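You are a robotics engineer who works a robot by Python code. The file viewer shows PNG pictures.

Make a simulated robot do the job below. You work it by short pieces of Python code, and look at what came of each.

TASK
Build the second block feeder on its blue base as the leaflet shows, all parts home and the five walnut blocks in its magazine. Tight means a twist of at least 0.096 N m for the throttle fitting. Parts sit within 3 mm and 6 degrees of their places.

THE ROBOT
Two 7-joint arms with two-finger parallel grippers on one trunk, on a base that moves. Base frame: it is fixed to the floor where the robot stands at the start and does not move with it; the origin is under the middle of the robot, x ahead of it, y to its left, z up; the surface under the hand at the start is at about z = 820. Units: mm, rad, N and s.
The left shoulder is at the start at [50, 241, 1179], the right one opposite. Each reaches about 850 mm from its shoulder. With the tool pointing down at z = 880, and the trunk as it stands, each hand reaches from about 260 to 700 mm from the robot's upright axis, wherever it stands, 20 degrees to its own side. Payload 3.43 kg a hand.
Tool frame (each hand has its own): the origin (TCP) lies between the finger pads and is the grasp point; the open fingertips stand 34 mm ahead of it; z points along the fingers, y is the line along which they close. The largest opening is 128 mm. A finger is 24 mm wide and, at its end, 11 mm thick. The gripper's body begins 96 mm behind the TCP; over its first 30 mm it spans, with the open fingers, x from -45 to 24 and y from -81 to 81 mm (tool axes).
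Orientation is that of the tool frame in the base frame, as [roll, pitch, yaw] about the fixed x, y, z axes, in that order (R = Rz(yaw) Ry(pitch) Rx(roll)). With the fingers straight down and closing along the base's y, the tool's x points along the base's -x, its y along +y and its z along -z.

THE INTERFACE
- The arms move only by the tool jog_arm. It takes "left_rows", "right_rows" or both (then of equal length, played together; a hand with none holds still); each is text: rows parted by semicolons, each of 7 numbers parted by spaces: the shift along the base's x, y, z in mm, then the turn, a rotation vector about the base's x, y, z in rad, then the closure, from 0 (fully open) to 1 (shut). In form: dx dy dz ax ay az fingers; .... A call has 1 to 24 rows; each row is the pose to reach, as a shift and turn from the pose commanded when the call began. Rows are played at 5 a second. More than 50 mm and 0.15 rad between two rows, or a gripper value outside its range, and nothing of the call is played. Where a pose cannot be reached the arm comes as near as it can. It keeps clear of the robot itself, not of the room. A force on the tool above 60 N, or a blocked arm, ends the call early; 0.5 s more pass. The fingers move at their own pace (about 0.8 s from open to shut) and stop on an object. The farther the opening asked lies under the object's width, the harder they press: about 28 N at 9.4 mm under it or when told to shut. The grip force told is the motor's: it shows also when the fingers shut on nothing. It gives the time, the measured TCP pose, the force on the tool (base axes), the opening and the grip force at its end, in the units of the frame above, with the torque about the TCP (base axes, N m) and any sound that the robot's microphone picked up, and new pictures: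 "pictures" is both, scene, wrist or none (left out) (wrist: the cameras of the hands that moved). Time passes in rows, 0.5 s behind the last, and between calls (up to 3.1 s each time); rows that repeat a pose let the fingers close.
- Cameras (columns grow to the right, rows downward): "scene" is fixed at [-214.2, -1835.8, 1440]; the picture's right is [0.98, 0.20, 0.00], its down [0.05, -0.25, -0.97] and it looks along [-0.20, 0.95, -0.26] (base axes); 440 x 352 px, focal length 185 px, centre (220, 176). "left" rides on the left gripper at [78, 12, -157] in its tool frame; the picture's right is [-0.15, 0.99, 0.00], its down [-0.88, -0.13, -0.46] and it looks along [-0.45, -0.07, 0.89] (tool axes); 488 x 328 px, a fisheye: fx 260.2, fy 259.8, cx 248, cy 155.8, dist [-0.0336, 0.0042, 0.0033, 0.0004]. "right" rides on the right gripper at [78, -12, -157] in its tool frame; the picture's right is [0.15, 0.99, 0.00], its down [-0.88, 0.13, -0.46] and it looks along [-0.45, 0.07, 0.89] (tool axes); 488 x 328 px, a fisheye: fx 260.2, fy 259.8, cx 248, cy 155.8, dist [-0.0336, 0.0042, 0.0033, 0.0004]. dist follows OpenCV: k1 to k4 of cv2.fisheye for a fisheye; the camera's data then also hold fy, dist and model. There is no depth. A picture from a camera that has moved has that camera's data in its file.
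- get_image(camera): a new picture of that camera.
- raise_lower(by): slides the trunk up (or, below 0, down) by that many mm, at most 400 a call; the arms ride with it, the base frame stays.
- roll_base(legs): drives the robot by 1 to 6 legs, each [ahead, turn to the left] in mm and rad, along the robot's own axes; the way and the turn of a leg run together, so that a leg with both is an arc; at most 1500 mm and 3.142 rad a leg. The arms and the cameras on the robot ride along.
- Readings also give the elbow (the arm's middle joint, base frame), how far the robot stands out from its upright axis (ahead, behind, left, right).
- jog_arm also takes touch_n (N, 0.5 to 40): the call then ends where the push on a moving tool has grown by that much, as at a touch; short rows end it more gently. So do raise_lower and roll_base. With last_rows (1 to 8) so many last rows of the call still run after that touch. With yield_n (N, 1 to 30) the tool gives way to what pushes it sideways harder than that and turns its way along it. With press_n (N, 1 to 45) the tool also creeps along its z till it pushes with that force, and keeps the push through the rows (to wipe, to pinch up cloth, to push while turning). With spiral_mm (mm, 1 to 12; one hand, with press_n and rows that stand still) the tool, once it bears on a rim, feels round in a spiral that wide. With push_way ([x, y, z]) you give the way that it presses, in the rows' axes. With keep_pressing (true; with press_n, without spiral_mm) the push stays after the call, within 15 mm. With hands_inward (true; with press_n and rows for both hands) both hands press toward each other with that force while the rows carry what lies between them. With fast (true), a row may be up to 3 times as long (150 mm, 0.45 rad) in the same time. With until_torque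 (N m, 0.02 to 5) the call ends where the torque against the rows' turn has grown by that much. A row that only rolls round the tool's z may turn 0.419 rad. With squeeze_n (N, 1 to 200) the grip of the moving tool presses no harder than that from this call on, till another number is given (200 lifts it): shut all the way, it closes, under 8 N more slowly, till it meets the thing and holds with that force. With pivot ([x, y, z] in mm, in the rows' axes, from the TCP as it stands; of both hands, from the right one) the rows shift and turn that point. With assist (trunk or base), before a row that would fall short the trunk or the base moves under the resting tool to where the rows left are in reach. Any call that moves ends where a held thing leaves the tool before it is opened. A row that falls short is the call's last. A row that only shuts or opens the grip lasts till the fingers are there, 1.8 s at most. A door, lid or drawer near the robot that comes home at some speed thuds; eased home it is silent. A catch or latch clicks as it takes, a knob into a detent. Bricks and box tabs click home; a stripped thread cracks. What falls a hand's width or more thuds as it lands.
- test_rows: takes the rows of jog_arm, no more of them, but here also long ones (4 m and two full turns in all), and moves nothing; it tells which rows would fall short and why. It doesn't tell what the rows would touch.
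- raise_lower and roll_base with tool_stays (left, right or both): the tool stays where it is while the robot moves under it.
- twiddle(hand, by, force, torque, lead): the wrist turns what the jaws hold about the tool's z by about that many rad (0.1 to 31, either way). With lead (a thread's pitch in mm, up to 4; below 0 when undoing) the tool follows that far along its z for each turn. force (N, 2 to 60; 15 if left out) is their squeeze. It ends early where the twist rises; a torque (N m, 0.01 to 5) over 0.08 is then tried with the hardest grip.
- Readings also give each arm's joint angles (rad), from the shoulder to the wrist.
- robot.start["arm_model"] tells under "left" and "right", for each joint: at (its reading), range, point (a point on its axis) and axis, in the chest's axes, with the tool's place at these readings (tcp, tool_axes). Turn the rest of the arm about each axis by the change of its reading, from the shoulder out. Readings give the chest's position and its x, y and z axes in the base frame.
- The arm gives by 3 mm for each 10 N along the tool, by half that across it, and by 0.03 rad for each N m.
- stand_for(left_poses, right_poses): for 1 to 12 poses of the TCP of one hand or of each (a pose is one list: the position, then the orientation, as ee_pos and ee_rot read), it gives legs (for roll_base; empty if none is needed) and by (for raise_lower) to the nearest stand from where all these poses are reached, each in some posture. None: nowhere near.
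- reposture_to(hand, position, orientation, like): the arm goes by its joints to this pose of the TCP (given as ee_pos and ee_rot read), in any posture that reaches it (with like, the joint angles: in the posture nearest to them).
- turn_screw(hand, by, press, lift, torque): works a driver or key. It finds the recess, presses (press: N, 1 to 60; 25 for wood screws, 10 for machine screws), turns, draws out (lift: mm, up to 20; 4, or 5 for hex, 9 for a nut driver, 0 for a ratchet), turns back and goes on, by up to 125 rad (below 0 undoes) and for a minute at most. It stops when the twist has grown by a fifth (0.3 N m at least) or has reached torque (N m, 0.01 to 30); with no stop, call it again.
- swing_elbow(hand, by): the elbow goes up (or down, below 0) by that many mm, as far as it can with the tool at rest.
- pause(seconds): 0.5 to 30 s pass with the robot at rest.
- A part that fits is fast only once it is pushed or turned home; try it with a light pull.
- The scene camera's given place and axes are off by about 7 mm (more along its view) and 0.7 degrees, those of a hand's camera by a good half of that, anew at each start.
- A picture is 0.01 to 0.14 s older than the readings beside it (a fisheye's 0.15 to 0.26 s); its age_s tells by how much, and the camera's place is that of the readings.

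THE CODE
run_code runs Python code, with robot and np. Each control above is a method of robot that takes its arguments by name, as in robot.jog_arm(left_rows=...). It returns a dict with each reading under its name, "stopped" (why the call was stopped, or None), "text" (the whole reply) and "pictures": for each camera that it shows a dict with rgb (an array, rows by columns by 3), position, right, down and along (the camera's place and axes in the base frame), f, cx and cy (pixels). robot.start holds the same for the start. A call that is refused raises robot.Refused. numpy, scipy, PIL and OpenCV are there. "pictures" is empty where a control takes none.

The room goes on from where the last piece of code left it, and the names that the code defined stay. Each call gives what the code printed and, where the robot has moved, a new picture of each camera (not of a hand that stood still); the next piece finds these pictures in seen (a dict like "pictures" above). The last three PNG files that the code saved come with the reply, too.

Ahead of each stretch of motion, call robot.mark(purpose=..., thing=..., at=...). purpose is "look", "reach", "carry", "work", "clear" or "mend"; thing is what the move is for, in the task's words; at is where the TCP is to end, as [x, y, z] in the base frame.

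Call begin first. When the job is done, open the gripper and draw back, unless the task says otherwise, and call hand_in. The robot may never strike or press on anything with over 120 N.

Request:
begin()

```text
The code runs in /workdir/runs/start0.
clock: 0.0
left_ee_pos: [270.4, 255.9, 1136.8]
left_ee_rot: [-3.141, 0.0, -3.14]
left_contact_force: [0.5, -0.7, -0.5]
left_torque: [0.0, 0.02, 0.03]
left_width: 128.1
left_grip_force: 0.1
left_joint angles: [-0.127, 2.149, 0.737, 2.269, -0.777, 1.578, -2.18]
left_elbow: [86.1, 492.6, 1355.7]
right_ee_pos: [370.5, 44.8, 1078.7]
right_ee_rot: [3.14, -0.001, -3.141]
right_contact_force: [0.4, -0.5, 0.1]
right_torque: [0.02, -0.01, -0.05]
right_width: 127.7
right_grip_force: 0.0
right_joint angles: [1.819, 0.093, -1.403, 1.618, -1.311, 1.744, -1.573]
right_elbow: [350.3, -250.0, 1260.3]
trunk travel left (down, up): [-350.0, 51.0]
robot x, y, heading: [-1.9, -1.3, 0.004]
stands out: [421.0, 280.0, 565.0, 303.0]
chest position: [-0.1, -0.8, 1178.1]
chest axes: [[1.0, 0.0, 0.0], [0.0, 1.0, 0.0], [0.0, 0.0, 1.0]]
at 0 s; pictures: scene, right, left
```

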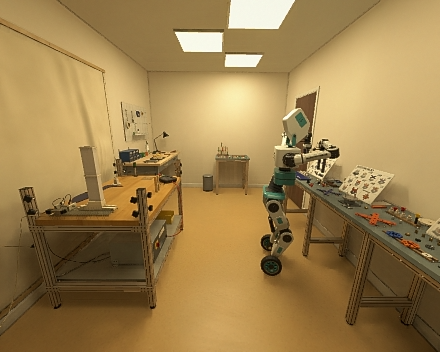

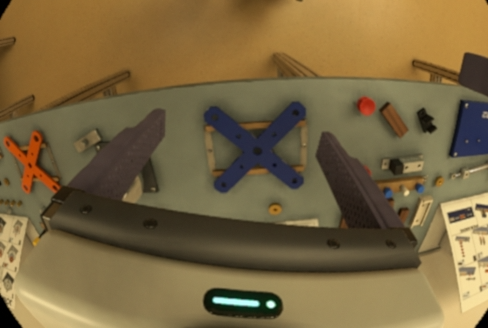

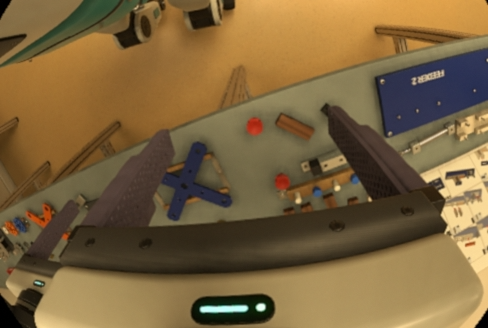

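```python
import numpy as np, cv2, os
from PIL import Image
print(robot.start.keys())
for k,v in robot.start.items():
    if k not in ('pictures',): print(k, v)
for c,p in robot.start['pictures'].items():
    print(c,{k:(v if k!='rgb' else v.shape) for k,v in p.items()})
def up(rgb,name,s=3,box=None):
    im=Image.fromarray(np.asarray(rgb).astype(np.uint8))
    if box: im=im.crop(box)
    im=im.resize((int(im.width*s),int(im.height*s)),Image.LANCZOS); im.save(name)
P=robot.start['pictures']
up(P['scene']['rgb'],'s.png',6,(240,90,440,330))
up(P['left']['rgb'],'l.png',3)
up(P['right']['rgb'],'r.png',3)
print(os.getcwd(), os.listdir('.'))
```

```text
dict_keys(['stopped', 'text', 'clock', 'left_ee_pos', 'left_ee_rot', 'left_contact_force', 'left_torque', 'left_width', 'left_grip_force', 'left_joint angles', 'left_elbow', 'right_ee_pos', 'right_ee_rot', 'right_contact_force', 'right_torque', 'right_width', 'right_grip_force', 'right_joint angles', 'right_elbow', 'trunk travel left (down, up)', 'robot x, y, heading', 'stands out', 'chest position', 'chest axes', 'pictures', 'arm_model'])
stopped None
text clock: 0.0
left_ee_pos: [270.4, 255.9, 1136.8]
left_ee_rot: [-3.141, 0.0, -3.14]
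left_contact_force: [0.5, -0.7, -0.5]
left_torque: [0.0, 0.02, 0.03]
left_width: 128.1
left_grip_force: 0.1
left_joint angles: [-0.127, 2.149, 0.737, 2.269, -0.777, 1.578, -2.18]
left_elbow: [86.1, 492.6, 1355.7]
right_ee_pos: [370.5, 44.8, 1078.7]
right_ee_rot: [3.14, -0.001, -3.141]
right_contact_force: [0.4, -0.5, 0.1]
right_torque: [0.02, -0.01, -0.05]
right_width: 127.7
right_grip_force: 0.0
right_joint angles: [1.819, 0.093, -1.403, 1.618, -1.311, 1.744, -1.573]
right_elbow: [350.3, -250.0, 1260.3]
trunk travel left (down, up): [-350.0, 51.0]
robot x, y, heading: [-1.9, -1.3, 0.004]
stands out: [421.0, 280.0, 565.0, 303.0]
chest position: [-0.1, -0.8, 1178.1]
chest axes: [[1.0, 0.0, 0.0], [0.0, 1.0, 0.0], [0.0, 0.0, 1.0]]
clock 0.0
left_ee_pos [270.4, 255.9, 1136.8]
left_ee_rot [-3.141, 0.0, -3.14]
left_contact_force [0.5, -0.7, -0.5]
left_torque [0.0, 0.02, 0.03]
left_width 128.1
left_grip_force 0.1
left_joint angles [-0.127, 2.149, 0.737, 2.269, -0.777, 1.578, -2.18]
left_elbow [86.1, 492.6, 1355.7]
right_ee_pos [370.5, 44.8, 1078.7]
right_ee_rot [3.14, -0.001, -3.141]
right_contact_force [0.4, -0.5, 0.1]
right_torque [0.02, -0.01, -0.05]
right_width 127.7
right_grip_force 0.0
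right_joint angles [1.819, 0.093, -1.403, 1.618, -1.311, 1.744, -1.573]
right_elbow [350.3, -250.0, 1260.3]
trunk travel left (down, up) [-350.0, 51.0]
robot x, y, heading [-1.9, -1.3, 0.004]
stands out [421.0, 280.0, 565.0, 303.0]
chest position [-0.1, -0.8, 1178.1]
chest axes [[1.0, 0.0, 0.0], [0.0, 1.0, 0.0], [0.0, 0.0, 1.0]]
arm_model {'left': {'at': [-0.12689, 2.1478, 0.73566, 2.26893, -0.77737, 1.57778, -2.18061], 'range': [[-1.15192, 2.96706], [-0.40143, 2.56563], [-2.56563, 2.56563], [0.03491, 2.51327], [-2.86234, 2.86234], [-2.00713, 2.00713], [-3.00197, 3.00197]], 'point': [[50.0, 176.7, 0.0], [50.0, 241.1, 0.0], [56.4, 319.1, 50.3], [87.5, 493.6, 177.0], [154.0, 423.1, 192.0], [271.0, 256.0, 193.6], [271.0, 256.0, 138.6]], 'axis': [[0.0, -1.0, 0.0], [0.992, 0.0, -0.1266], [-0.0691, -0.8381, -0.5411], [0.5871, 0.4044, -0.7013], [-0.5735, 0.8192, -0.0077], [0.8192, 0.5735, 0.0002], [-0.0005, 0.0004, 1.0]], 'slides': [False, False, False, False, False, False, False], 'tcp': [271.1, 255.9, -42.4], 'tool_axes': [[-1.0, -0.0009, -0.0005], [-0.0009, 1.0, -0.0004], [0.0005, -0.0004, -1.0]]}, 'right': {'at': [1.81933, 0.0925, -1.4029, 1.61827, -1.31092, 1.74428, -1.57237], 'range': [[-1.15192, 2.96706], [-0.40143, 2.56563], [-2.56563, 2.56563], [0.03491, 2.51327], [-2.86234, 2.86234], [-2.00713, 2.00713], [-3.00197, 3.00197]], 'point': [[50.0, -176.8, 0.0], [50.0, -241.2, 0.0], [139.8, -249.7, 22.8], [350.1, -250.1, 79.6], [369.6, -156.5, 101.3], [369.8, 44.5, 136.5], [369.8, 44.5, 81.5]], 'axis': [[0.0, -1.0, 0.0], [0.246, 0.0, -0.9693], [0.9651, -0.0923, 0.245], [-0.2575, -0.1664, 0.9518], [0.0012, 0.985, 0.1726], [-1.0, 0.0013, -0.0003], [0.0003, 0.0, -1.0]], 'slides': [False, False, False, False, False, False, False], 'tcp': [369.9, 44.5, -99.5], 'tool_axes': [[-1.0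, -0.0002, -0.0003], [-0.0002, 1.0, 0.0], [0.0003, 0.0, -1.0]]}}
scene {'position': array([ -214.2, -1835.8,  1440. ]), 'right': array([0.979 , 0.2041, 0.    ]), 'down': array([ 0.0525, -0.252 , -0.9663]), 'along': array([-0.1972,  0.946 , -0.2574]), 'f': 185.3, 'cx': 220.0, 'cy': 176.0, 'age_s': 0.089, 'rgb': (352, 440, 3)}
right {'position': array([ 292.7,   31.8, 1235.9]), 'right': array([-1.473e-01,  9.891e-01,  2.000e-04]), 'down': array([0.8799, 0.1309, 0.4569]), 'along': array([ 0.4519,  0.0674, -0.8895]), 'f': 260.2, 'cx': 248.0, 'cy': 155.8, 'fy': 259.8, 'dist': array([-0.0336,  0.0042,  0.0033,  0.0004]), 'model': 'fisheye', 'age_s': 0.207, 'rgb': (328, 488, 3)}
left {'position': array([ 193.4,  266.9, 1293.6]), 'right': array([ 0.1451,  0.9895, -0.0016]), 'down': array([ 0.8801, -0.1284,  0.4571]), 'along': array([ 0.4521, -0.0676, -0.8894]), 'f': 260.2, 'cx': 248.0, 'cy': 155.8, 'fy': 259.8, 'dist': array([-0.0336,  0.0042,  0.0033,  0.0004]), 'model': 'fisheye', 'age_s': 0.215, 'rgb': (328, 488, 3)}
/workdir/runs/start0 ['now.json', '.link', 'r.png', '.new', '.mark', 's.png', '.shown', 'l.png', 'printed.txt', 'pics']
at 0 s; pictures: s.png, l.png, r.png
```

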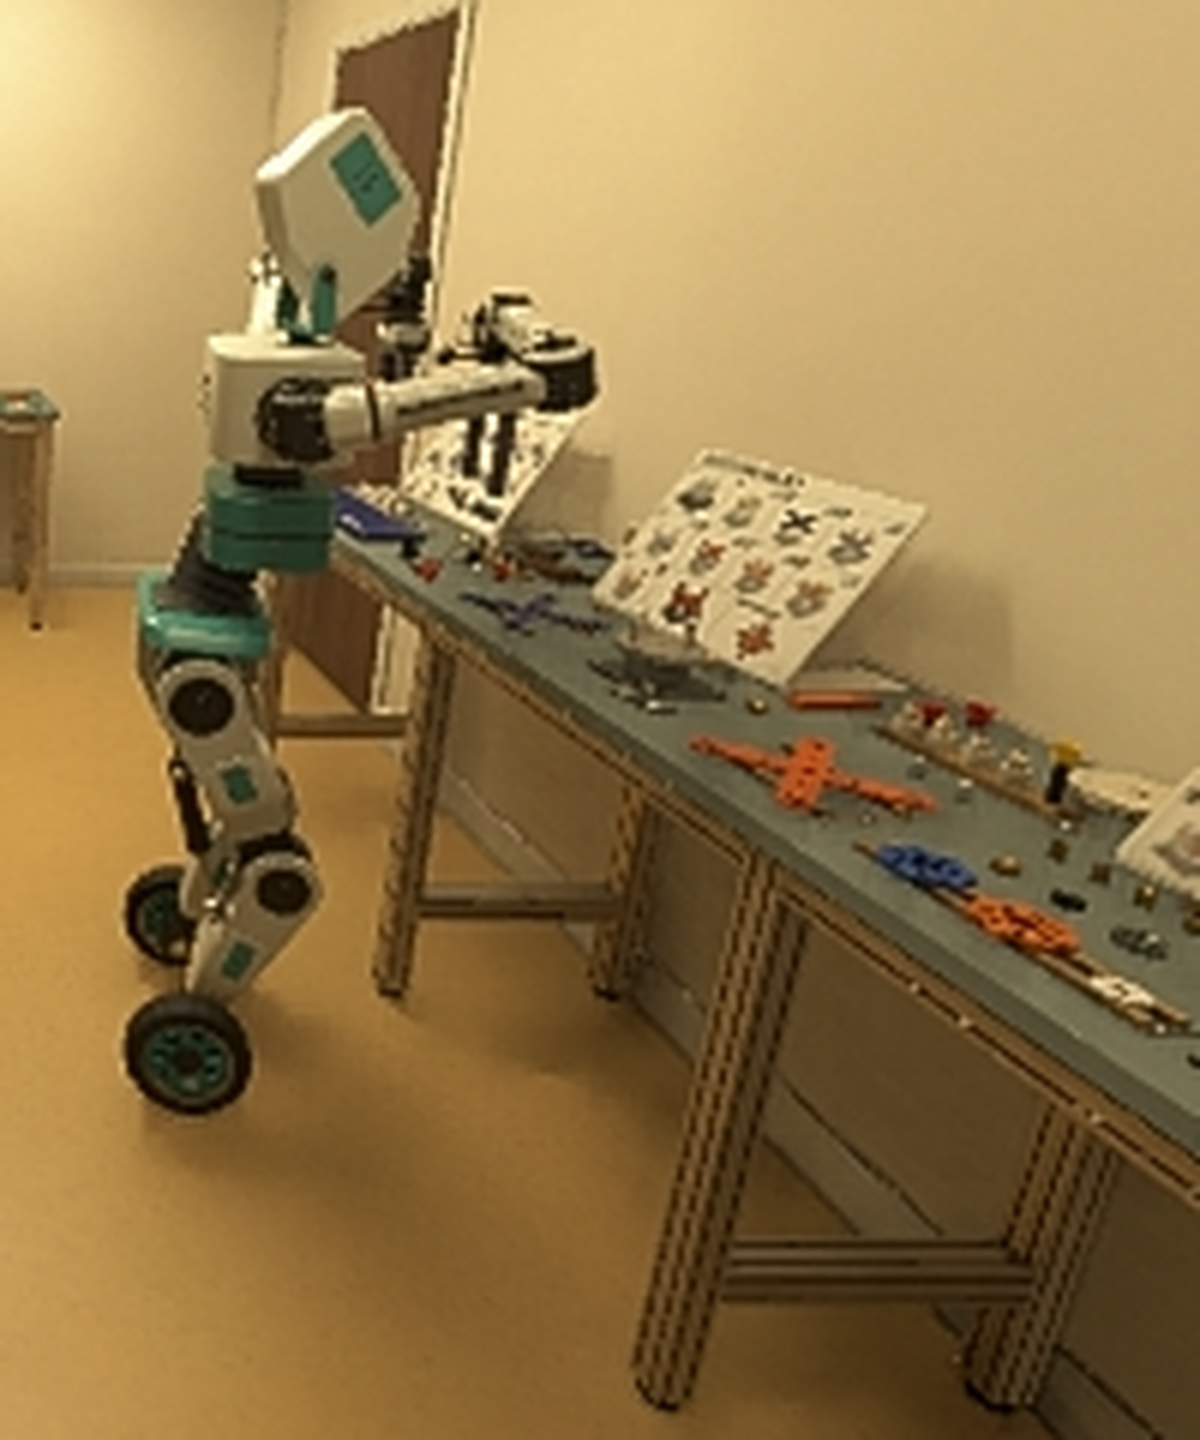

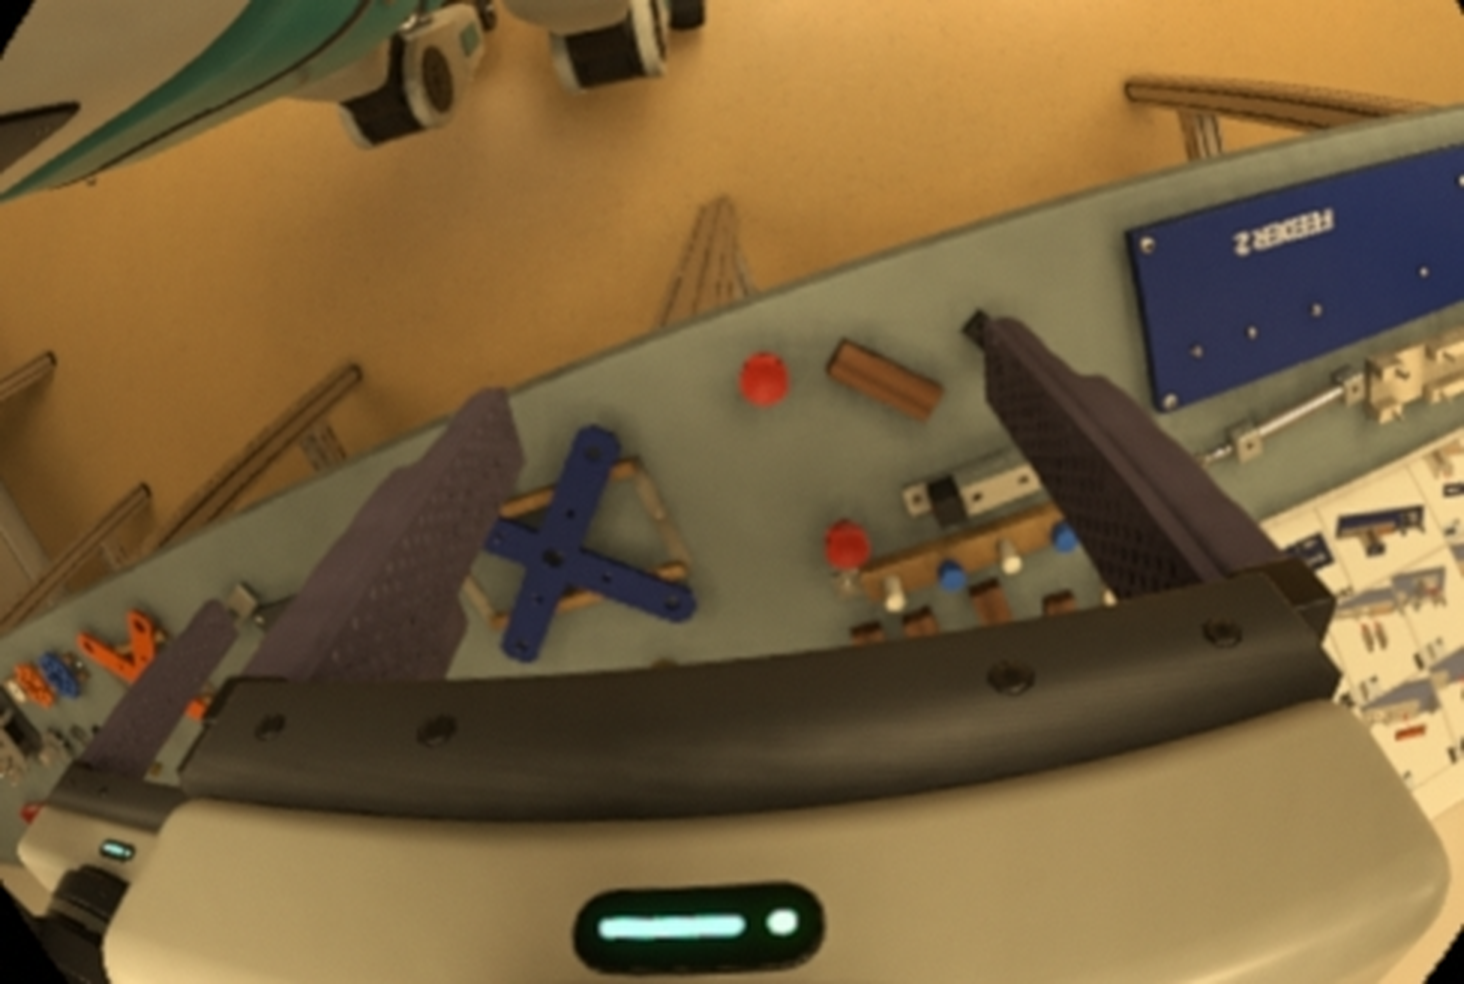

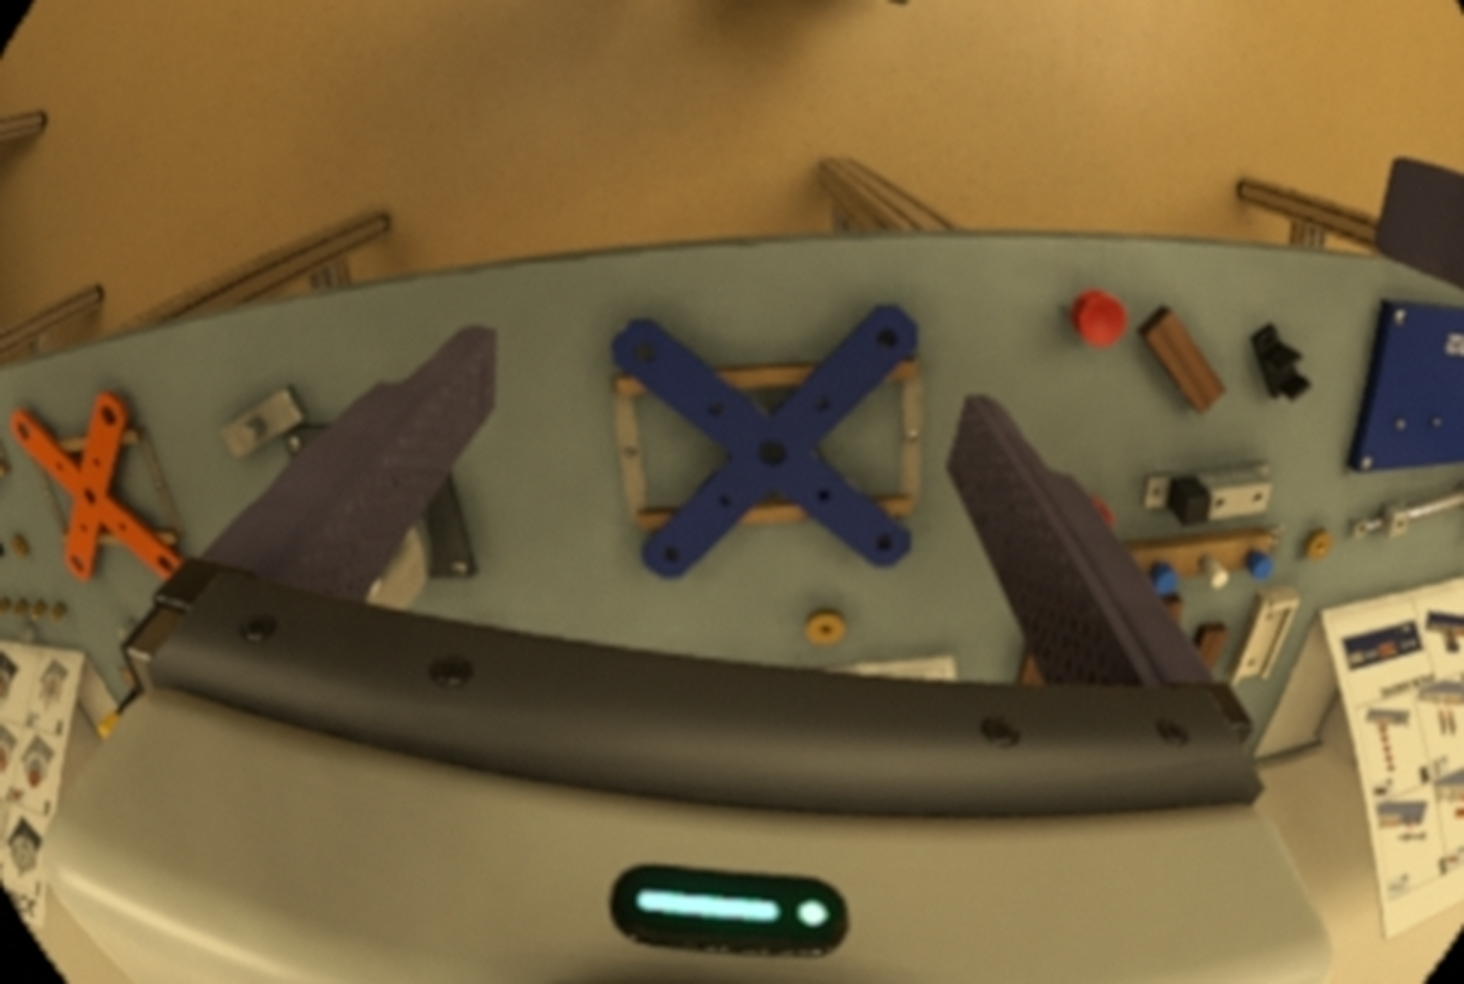

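```python
from scipy.spatial.transform import Rotation as Rot
def camR(p): return np.array([p['right'],p['down'],p['along']],float)
def proj(p,X):
    X=np.atleast_2d(np.asarray(X,float)); c=(X-np.asarray(p['position']))@camR(p).T
    if p.get('model')=='fisheye':
        r=np.hypot(c[:,0],c[:,1]); th=np.arctan2(r,c[:,2]); k=p['dist']
        td=th*(1+k[0]*th**2+k[1]*th**4+k[2]*th**6+k[3]*th**8)
        s=td/np.maximum(r,1e-9)
        return np.stack([p['cx']+p['f']*c[:,0]*s,p['cy']+p['fy']*c[:,1]*s],1)
    return np.stack([p['cx']+p['f']*c[:,0]/c[:,2],p['cy']+p['f']*c[:,1]/c[:,2]],1)
def ray(p,uv):
    uv=np.atleast_2d(np.asarray(uv,float))
    if p.get('model')=='fisheye':
        a=(uv[:,0]-p['cx'])/p['f']; b=(uv[:,1]-p['cy'])/p['fy']; td=np.hypot(a,b); th=td.copy(); k=p['dist']
        for i in range(20):
            th=td/(1+k[0]*th**2+k[1]*th**4+k[2]*th**6+k[3]*th**8)
        s=np.sin(th)/np.maximum(td,1e-9); c=np.stack([a*s,b*s,np.cos(th)],1)
    else:
        c=np.stack([(uv[:,0]-p['cx'])/p['f'],(uv[:,1]-p['cy'])/p['f'],np.ones(len(uv))],1); c/=np.linalg.norm(c,axis=1)[:,None]
    return c@camR(p)
def onz(p,uv,z):
    d=ray(p,uv); o=np.asarray(p['position']); return o+d*((z-o[2])/d[:,2])[:,None]
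def tri(obs):
    A=np.zeros((3,3));b=np.zeros(3)
    for p,uv in obs:
        d=ray(p,uv)[0]; M=np.eye(3)-np.outer(d,d); A+=M; b+=M@np.asarray(p['position'])
    X=np.linalg.solve(A,b); return X,[np.round(proj(p,X)[0]-np.asarray(uv),1) for p,uv in obs]
def ortho(p,xr,yr,z,name,s=2.0,grid=50):
    # picture: up = +x, left = +y
    H=int((xr[1]-xr[0])*s); W=int((yr[1]-yr[0])*s)
    xs=xr[1]-(np.arange(H)+.5)/s; ys=yr[1]-(np.arange(W)+.5)/s
    X,Y=np.meshgrid(xs,ys,indexing='ij'); uv=proj(p,np.stack([X.ravel(),Y.ravel(),np.full(X.size,z)],1)).reshape(H,W,2).astype(np.float32)
    im=cv2.remap(np.asarray(p['rgb']).astype(np.uint8),uv[...,0]-0.0,uv[...,1]-0.0,cv2.INTER_CUBIC)
    im=np.ascontiguousarray(im)
    if grid:
        for x in np.arange(np.ceil(xr[0]/grid)*grid,xr[1],grid):
            r=int((xr[1]-x)*s); cv2.line(im,(0,r),(12,r),(255,255,0),1); cv2.putText(im,str(int(x)),(14,r+4),0,0.4,(255,255,0),1)
            for y in np.arange(np.ceil(yr[0]/grid)*grid,yr[1],grid):
                c=int((yr[1]-y)*s); cv2.drawMarker(im,(c,r),(0,255,255),0,5,1)
        for y in np.arange(np.ceil(yr[0]/grid)*grid,yr[1],grid):
            c=int((yr[1]-y)*s); cv2.line(im,(c,0),(c,12),(255,255,0),1); cv2.putText(im,str(int(y)),(c-12,24),0,0.4,(255,255,0),1)
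    if name: Image.fromarray(im).save(name)
    return im
ortho(P['left'],(200,900),(0,1200),820,'ol.png',1.3)
ortho(P['right'],(200,900),(0,1200),820,'or.png',1.3)
up(P['scene']['rgb'],'s.png',3.5)
```

```text
at 0 s; pictures: ol.png, or.png, s.png
```

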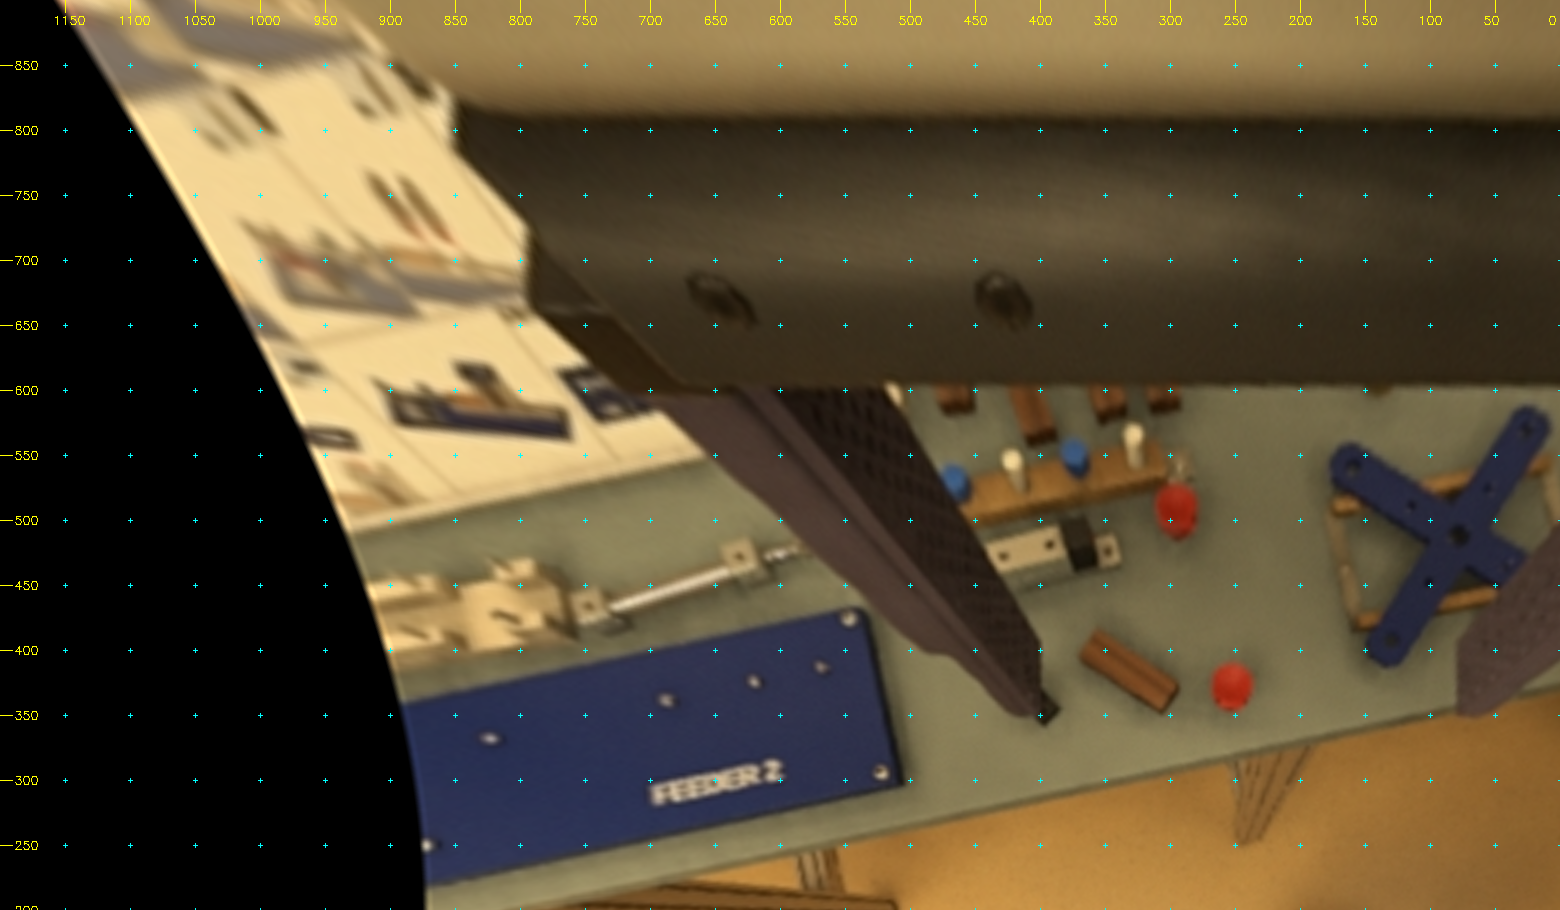

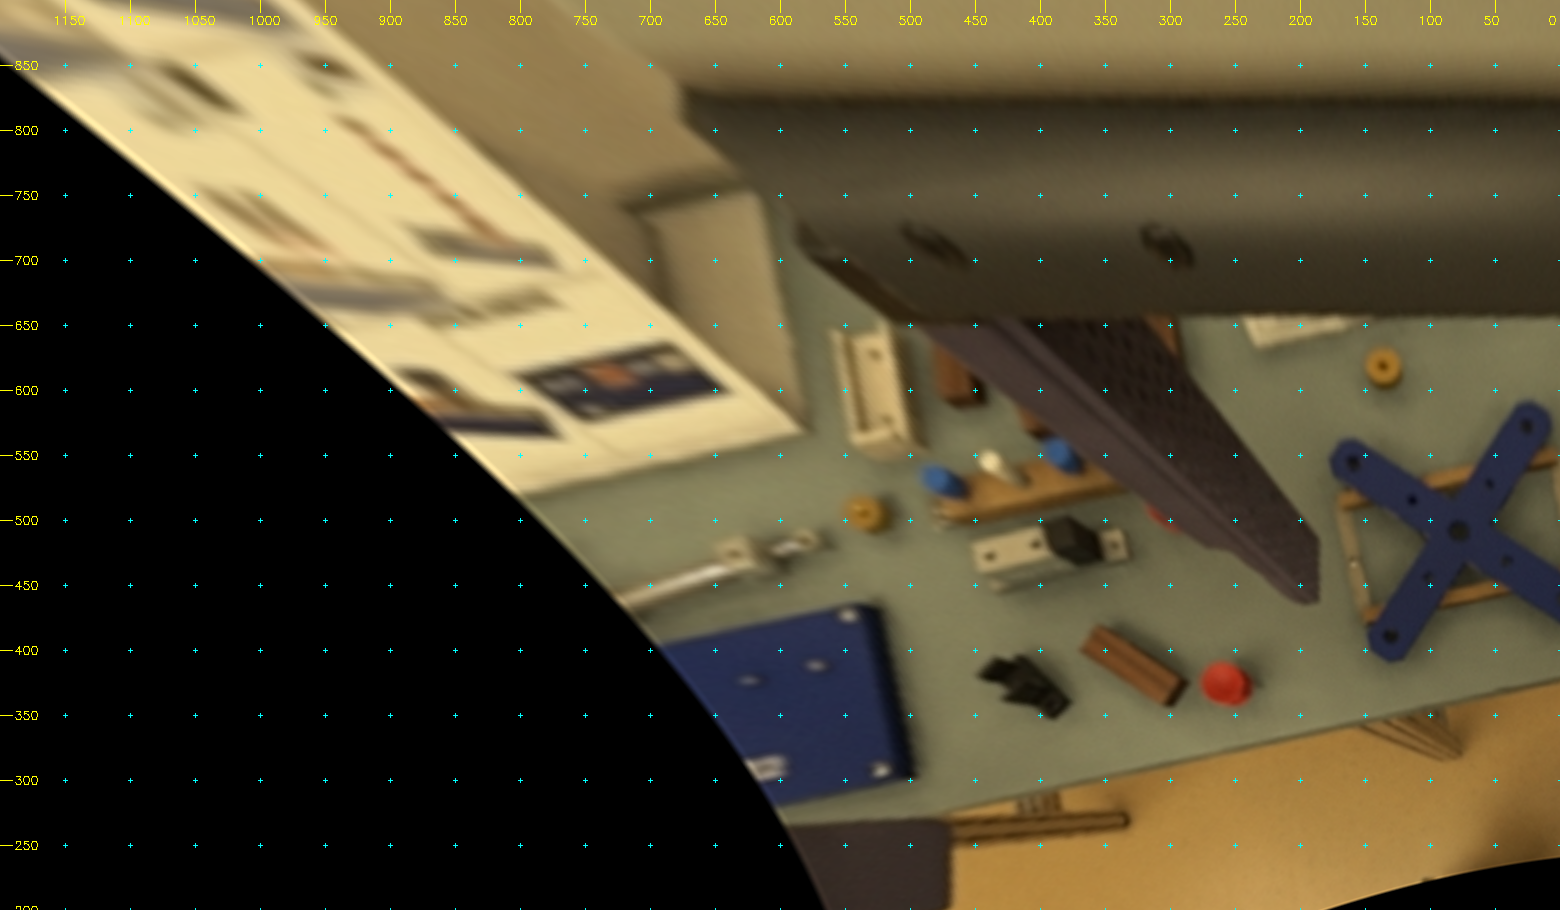

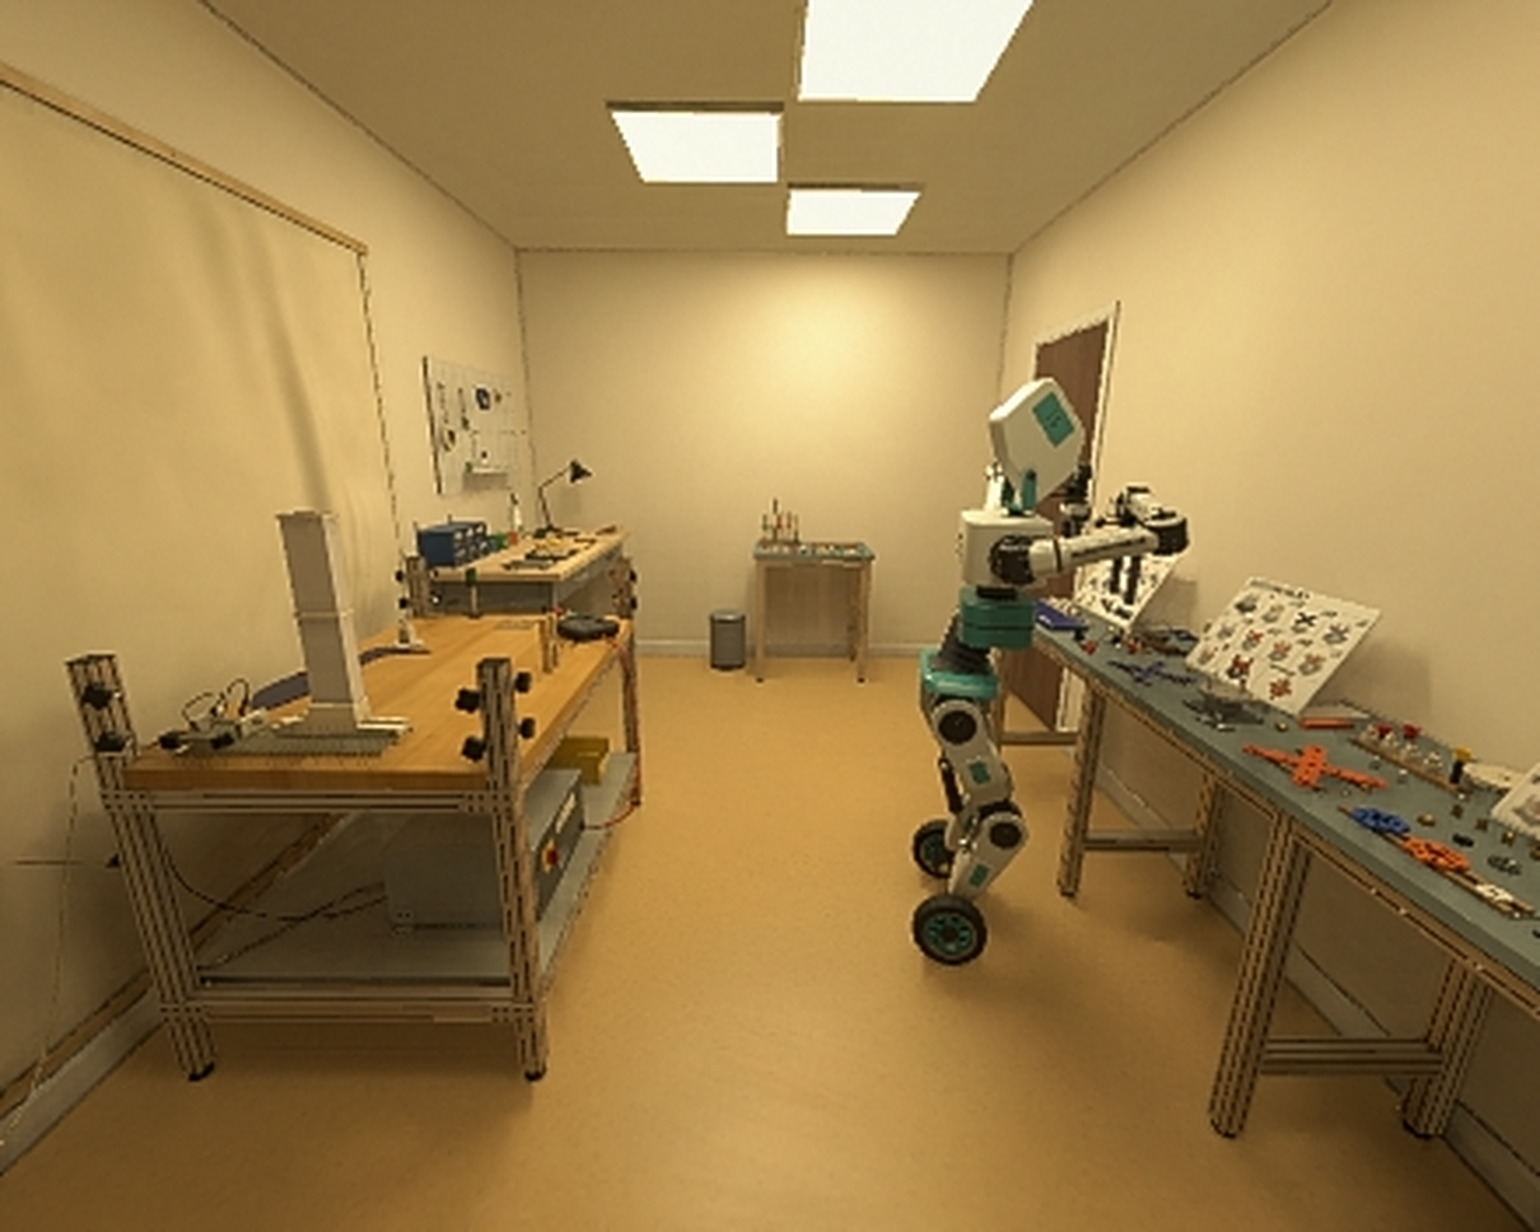

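```python
TH=0.2055
U=np.array([np.cos(TH),np.sin(TH),0]);V=np.array([-np.sin(TH),np.cos(TH),0]);Z=np.array([0,0,1.])
B=np.stack([U,V,Z],1)   # bench -> base
def b2w(p): return np.asarray(p,float)@B.T
def w2b(p): return np.asarray(p,float)@B
print(w2b(onz(P['right'],[[826/3,163/3],[1243/3,187/3]],0)))
robot.mark(purpose='reach',thing='second block feeder and its leaflet',at=[290,800,1137])
r=robot.roll_base(legs=[[0,1.772],[420,0],[126,-1.571]])
print(r['text'])
```

```text
[[399.80482188  93.69631703   0.        ]
 [405.72739934 874.50885594   0.        ]]
clock: 10.8
left_ee_pos: [214.5, 803.9, 1136.0]
left_ee_rot: [-3.141, 0.0, -2.972]
left_contact_force: [-0.1, -0.6, 0.2]
left_torque: [0.0, 0.01, -0.01]
left_width: 128.1
left_grip_force: 0.1
left_joint angles: [-0.126, 2.147, 0.735, 2.269, -0.778, 1.58, -2.182]
left_elbow: [-9.2, 1010.8, 1354.1]
right_ee_pos: [348.8, 611.9, 1080.3]
right_ee_rot: [3.141, 0.001, -2.973]
right_contact_force: [-0.1, -0.1, 0.4]
right_torque: [0.03, 0.02, 0.02]
right_width: 127.7
right_grip_force: 0.0
right_joint angles: [1.819, 0.094, -1.403, 1.62, -1.311, 1.745, -1.573]
right_elbow: [382.8, 315.6, 1258.0]
trunk travel left (down, up): [-350.0, 51.0]
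robot x, y, heading: [-9.3, 505.2, 0.165]
stands out: [421.0, 280.0, 565.0, 303.0]
chest position: [-9.2, 506.3, 1177.7]
chest axes: [[0.9858, 0.1677, 0.0], [-0.1677, 0.9858, 0.0001], [0.0, -0.0001, 1.0]]
at 11 s; pictures: scene, right, left
```

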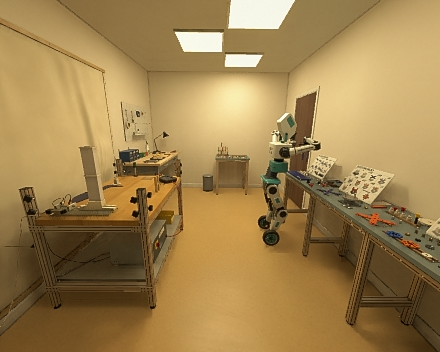

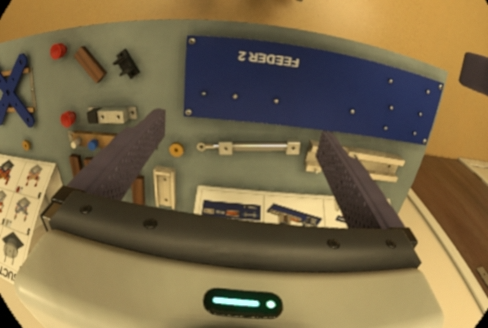

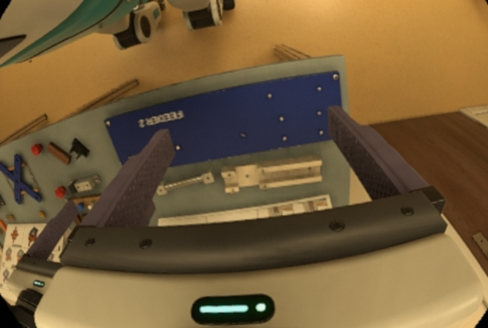

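```python
import copy
LOG={}
def keep(name,p): LOG[name]=copy.deepcopy(p); return LOG[name]
keep('L0',P['left']);keep('R0',P['right']);keep('L1',seen['left']);keep('R1',seen['right']);keep('S1',seen['scene'])
def planeview(p,O,ex,ey,xr,yr,s,interp=cv2.INTER_CUBIC):
    # picture: columns along ex, rows along ey
    W=int((xr[1]-xr[0])*s); H=int((yr[1]-yr[0])*s)
    a=xr[0]+(np.arange(W)+.5)/s; b=yr[0]+(np.arange(H)+.5)/s
    A,Bb=np.meshgrid(a,b); X=np.asarray(O)+A.reshape(-1,1)*np.asarray(ex)+Bb.reshape(-1,1)*np.asarray(ey)
    uv=proj(p,X).reshape(H,W,2).astype(np.float32)
    return np.ascontiguousarray(cv2.remap(np.asarray(p['rgb']).astype(np.uint8),uv[...,0],uv[...,1],interp))
def ob(p,ur,vr,z,name=None,s=2.0,grid=50,gain=1.0,gamma=1.0):
    im=planeview(p,[0,0,z],-V,-U,(-vr[1],-vr[0]),(-ur[1],-ur[0]),s)
    im=np.clip(255*(im/255.*gain)**gamma,0,255).astype(np.uint8)
    if grid:
        for x in np.arange(np.ceil(ur[0]/grid)*grid,ur[1],grid):
            r=int((ur[1]-x)*s); cv2.putText(im,str(int(x)),(2,r+4),0,0.45,(255,255,0),1)
            for y in np.arange(np.ceil(vr[0]/grid)*grid,vr[1],grid):
                c=int((vr[1]-y)*s); cv2.drawMarker(im,(c,r),(0,255,255),0,5,1)
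        for y in np.arange(np.ceil(vr[0]/grid)*grid,vr[1],grid):
            c=int((vr[1]-y)*s); cv2.putText(im,str(int(y)),(c-14,14),0,0.45,(255,255,0),1)
    if name: Image.fromarray(im).save(name)
    return im
ob(LOG['R1'],(340,800),(50,1050),820,'a.png',1.6)
ob(LOG['L1'],(340,800),(50,1050),820,'b.png',1.6)
up(seen['scene']['rgb'],'s.png',8,(260,110,400,240))
```

```text
at 11 s; pictures: a.png, b.png, s.png
```

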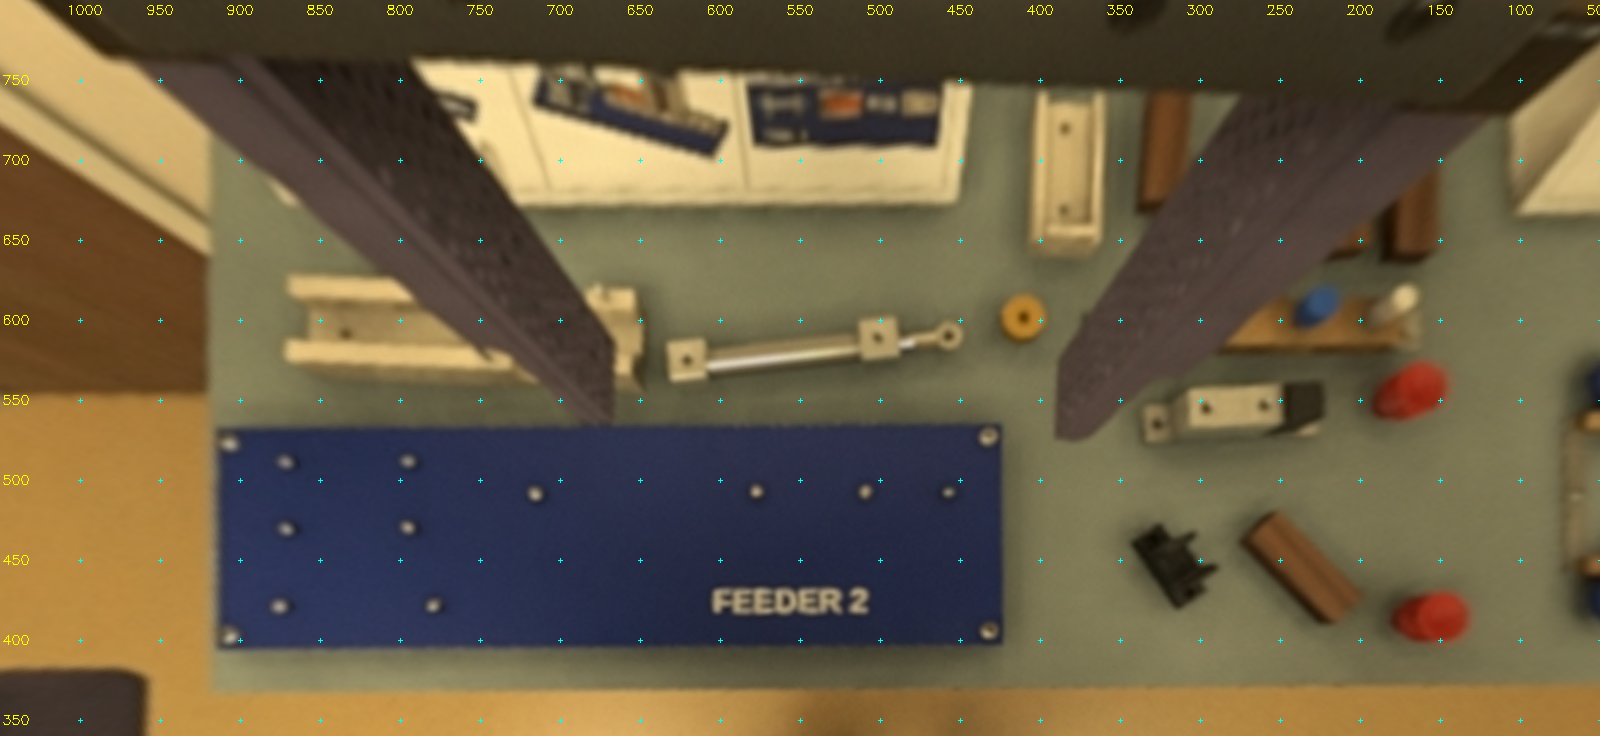

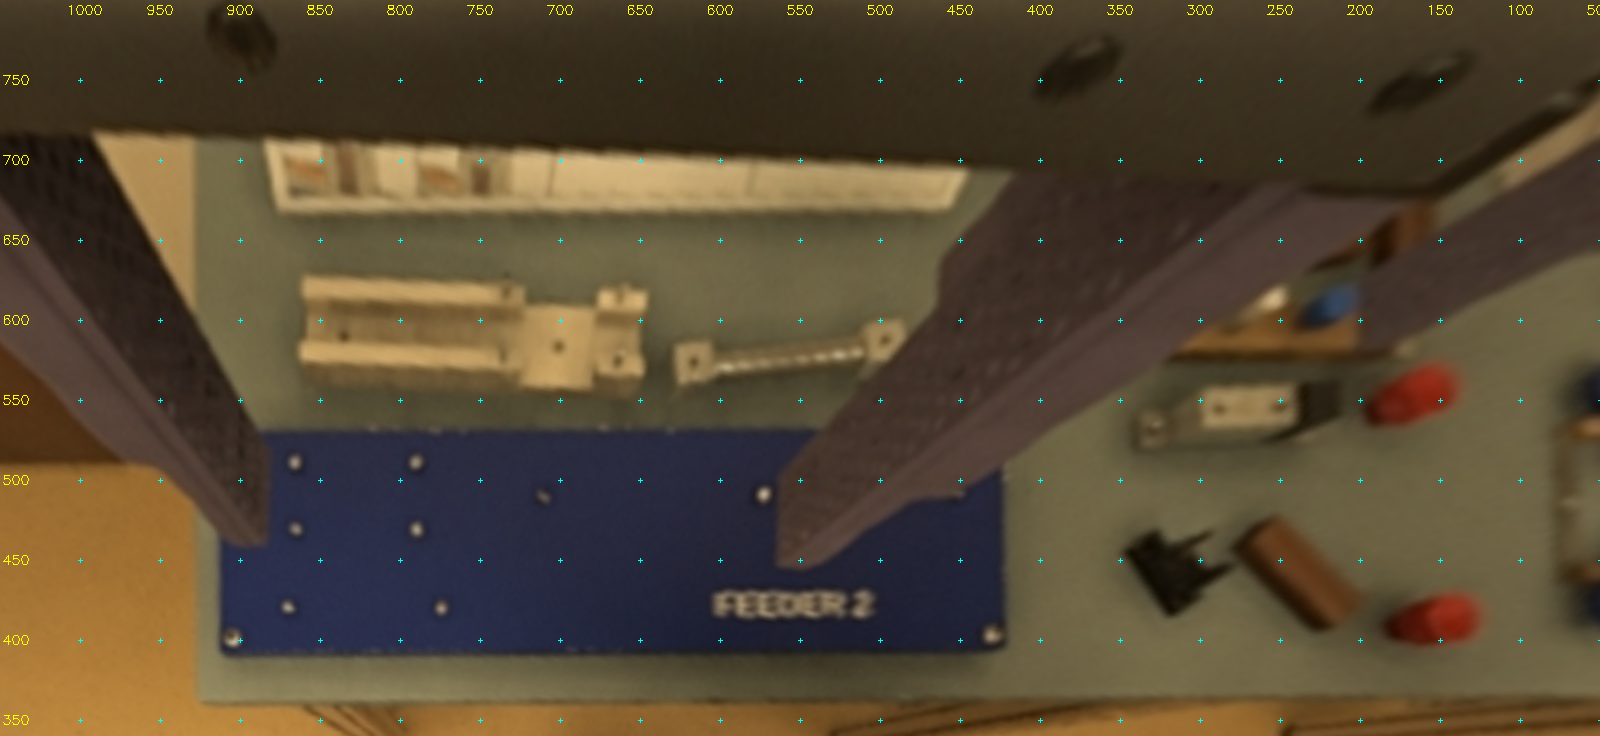

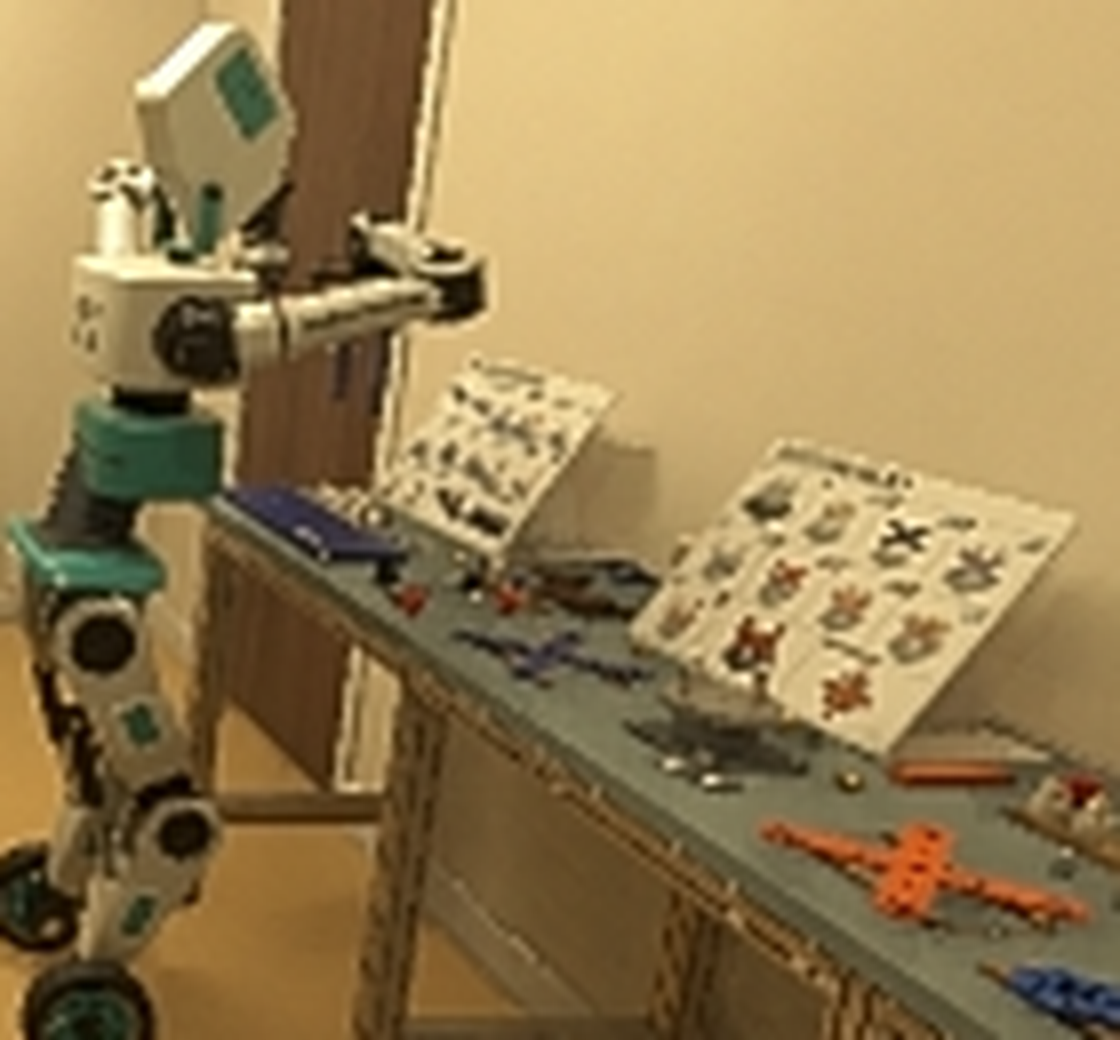

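```python
def onplane(p,uv,O,n):
    d=ray(p,uv); o=np.asarray(p['position']); t=((np.asarray(O)-o)@n)/(d@n); return o+d*t[:,None]
S=LOG['S1']
print(w2b(onplane(S,[[260+620/8,110+390/8],[260+500/8,110+555/8]],b2w([0,452,0]),V)))
print(w2b(onplane(S,[[260+475/8,110+355/8],[260+370/8,110+497/8]],b2w([0,875,0]),V)))
ST={'r':r}
def Rof(rpy): return Rot.from_euler('xyz',rpy).as_matrix()
def pose(h,r=None):
    r=r or ST['r']; return np.array(r[h+'_ee_pos'],float),Rof(r[h+'_ee_rot'])
R0=np.array([[-1,0,0],[0,1,0],[0,0,-1.]])
def Rb(yaw=0,pitch=0,roll=0):
    # tool down, closing along bench v; pitch>0 leans fingers forward (+u) ; yaw about z (deg); roll>0 leans fingers to +v
    return B@Rot.from_euler('z',yaw,degrees=True).as_matrix()@Rot.from_euler('y',-pitch,degrees=True).as_matrix()@Rot.from_euler('x',roll,degrees=True).as_matrix()@R0
CAMT={}
for h,k in (('left','L1'),('right','R1')):
    p,R=pose(h); c=LOG[k]
    CAMT[h]=(R.T@(c['position']-p), camR(c)@R)
    print(h,np.round(CAMT[h][0],1),np.round(CAMT[h][1],3))
def camat(h,p,R):
    c=dict(LOG['R1']); c['position']=p+R@CAMT[h][0]; M=CAMT[h][1]@R.T; c['right'],c['down'],c['along']=M; return c
def mkrows(p0,R0_,wps,g0,step=40,astep=0.12,minn=1):
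    # wps: list of (p,R,g[,n]); straight pieces
    rows=[];pp,RR,gg=p0,R0_,g0
    for w in wps:
        p,R,g=w[:3]; p=pp if p is None else np.asarray(p,float); R=RR if R is None else R; g=gg if g is None else g
        rv=Rot.from_matrix(R@RR.T).as_rotvec()
        n=max(minn,int(np.ceil(np.linalg.norm(p-pp)/step)),int(np.ceil(np.linalg.norm(rv)/astep)))
        if len(w)>3: n=max(n,w[3])
        for i in range(1,n+1):
            t=i/n; pi=pp+(p-pp)*t; Ri=Rot.from_rotvec(rv*t).as_matrix()@RR
            rows.append(np.r_[pi-p0,Rot.from_matrix(Ri@R0_.T).as_rotvec(),gg+(g-gg)*t])
        pp,RR,gg=p,R,g
    return np.array(rows)
def txt(rows): return '; '.join(' '.join('%.4f'%x for x in r) for r in rows)
print(w2b(pose('right')[0]),w2b(pose('left')[0]), w2b([-9.3,505.2,0]))
for tp,pit in (((620,660,1090),35),((650,660,1070),35),((680,660,1060),40)):
    c=camat('right',b2w(tp),Rb(0,pit)); print(w2b(c['position']).round(),proj(c,b2w([[670,452,820],[670,875,820],[880,452,1040],[880,875,1040]])).round())
```

```text
[[ 827.91514521  452.         1067.09644244]
 [ 684.32941244  452.          809.32093456]]
[[ 830.46963916  875.         1058.4688287 ]
 [ 674.76375975  875.          798.41244356]]
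left [  75.5   11.2 -156.4] [[-0.148  0.989  0.001]
 [-0.88  -0.131 -0.456]
 [-0.451 -0.068  0.89 ]]
right [  78.3  -11.4 -154.9] [[ 0.146  0.989  0.   ]
 [-0.88   0.13  -0.456]
 [-0.451  0.066  0.89 ]]
[ 466.32319987  527.85009544 1080.3       ] [ 374.02787529  743.21504863 1136.        ] [ 93.98510769 496.46785347   0.        ]
[ 467.  649. 1172.] [[130.   6.]
 [385.  44.]
 [116. 183.]
 [350. 212.]]
[ 497.  649. 1152.] [[122.  -4.]
 [396.  39.]
 [107. 188.]
 [358. 218.]]
[ 520.  649. 1128.] [[113. -29.]
 [414.  19.]
 [101. 176.]
 [367. 209.]]
at 11 s; pictures: none, as the robot has not moved
```

```python
G={'left':0.0,'right':0.0}
def brief(r):
    s='t=%s stopped=%s'%(r.get('clock'),r.get('stopped'))
    for h in ('left','right'):
        if h+'_ee_pos' in r:
            p,R=pose(h,r); e=Rot.from_matrix(B.T@R@R0.T).as_euler('xyz',degrees=True)
            s+='\n %s b=%s roll/pitch/yaw=%s F=%s T=%s w=%s g=%s q=%s'%(h,w2b(p).round(1),(e*[1,-1,1]).round(1),w2b(r[h+'_contact_force']).round(1),w2b(r[h+'_torque']).round(3),r[h+'_width'],r[h+'_grip_force'],np.round(r[h+'_joint angles'],2))
    known=('clock','left_','right_','trunk travel','robot x','stands out','chest')
    for l in r['text'].split('\n'):
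        if not l.startswith(known): s+='\n  > '+l
    print(s)
def plan(h,wps,**k):
    p0,Rr=pose(h)
    w=[(None if x[0] is None else b2w(x[0]),)+tuple(x[1:]) for x in wps]
    return mkrows(p0,Rr,w,G[h],**k)
def pad(a,n): return np.vstack([a]+[a[-1:]]*(n-len(a))) if len(a)<n else a
def play(left=None,right=None,test=False,**k):
    n=max(len(x) for x in (left,right) if x is not None); a={}
    if left is not None: a['left_rows']=txt(pad(left,n))
    if right is not None: a['right_rows']=txt(pad(right,n))
    if test:
        t=robot.test_rows(**a); print(n,'rows:',t['text']); return t
    r=robot.jog_arm(**a,**k); ST['r']=r
    if left is not None: G['left']=float(left[-1,6])
    if right is not None: G['right']=float(right[-1,6])
    brief(r); return r
L=plan('left',[((625,665,1055),Rb(0,43),0,9)])
Rr=plan('right',[((515,272,1025),Rb(0,5),0,9)])
play(L,Rr,test=True)
```

```text
9 rows: every row is in reach
at 11 s; pictures: scene
```

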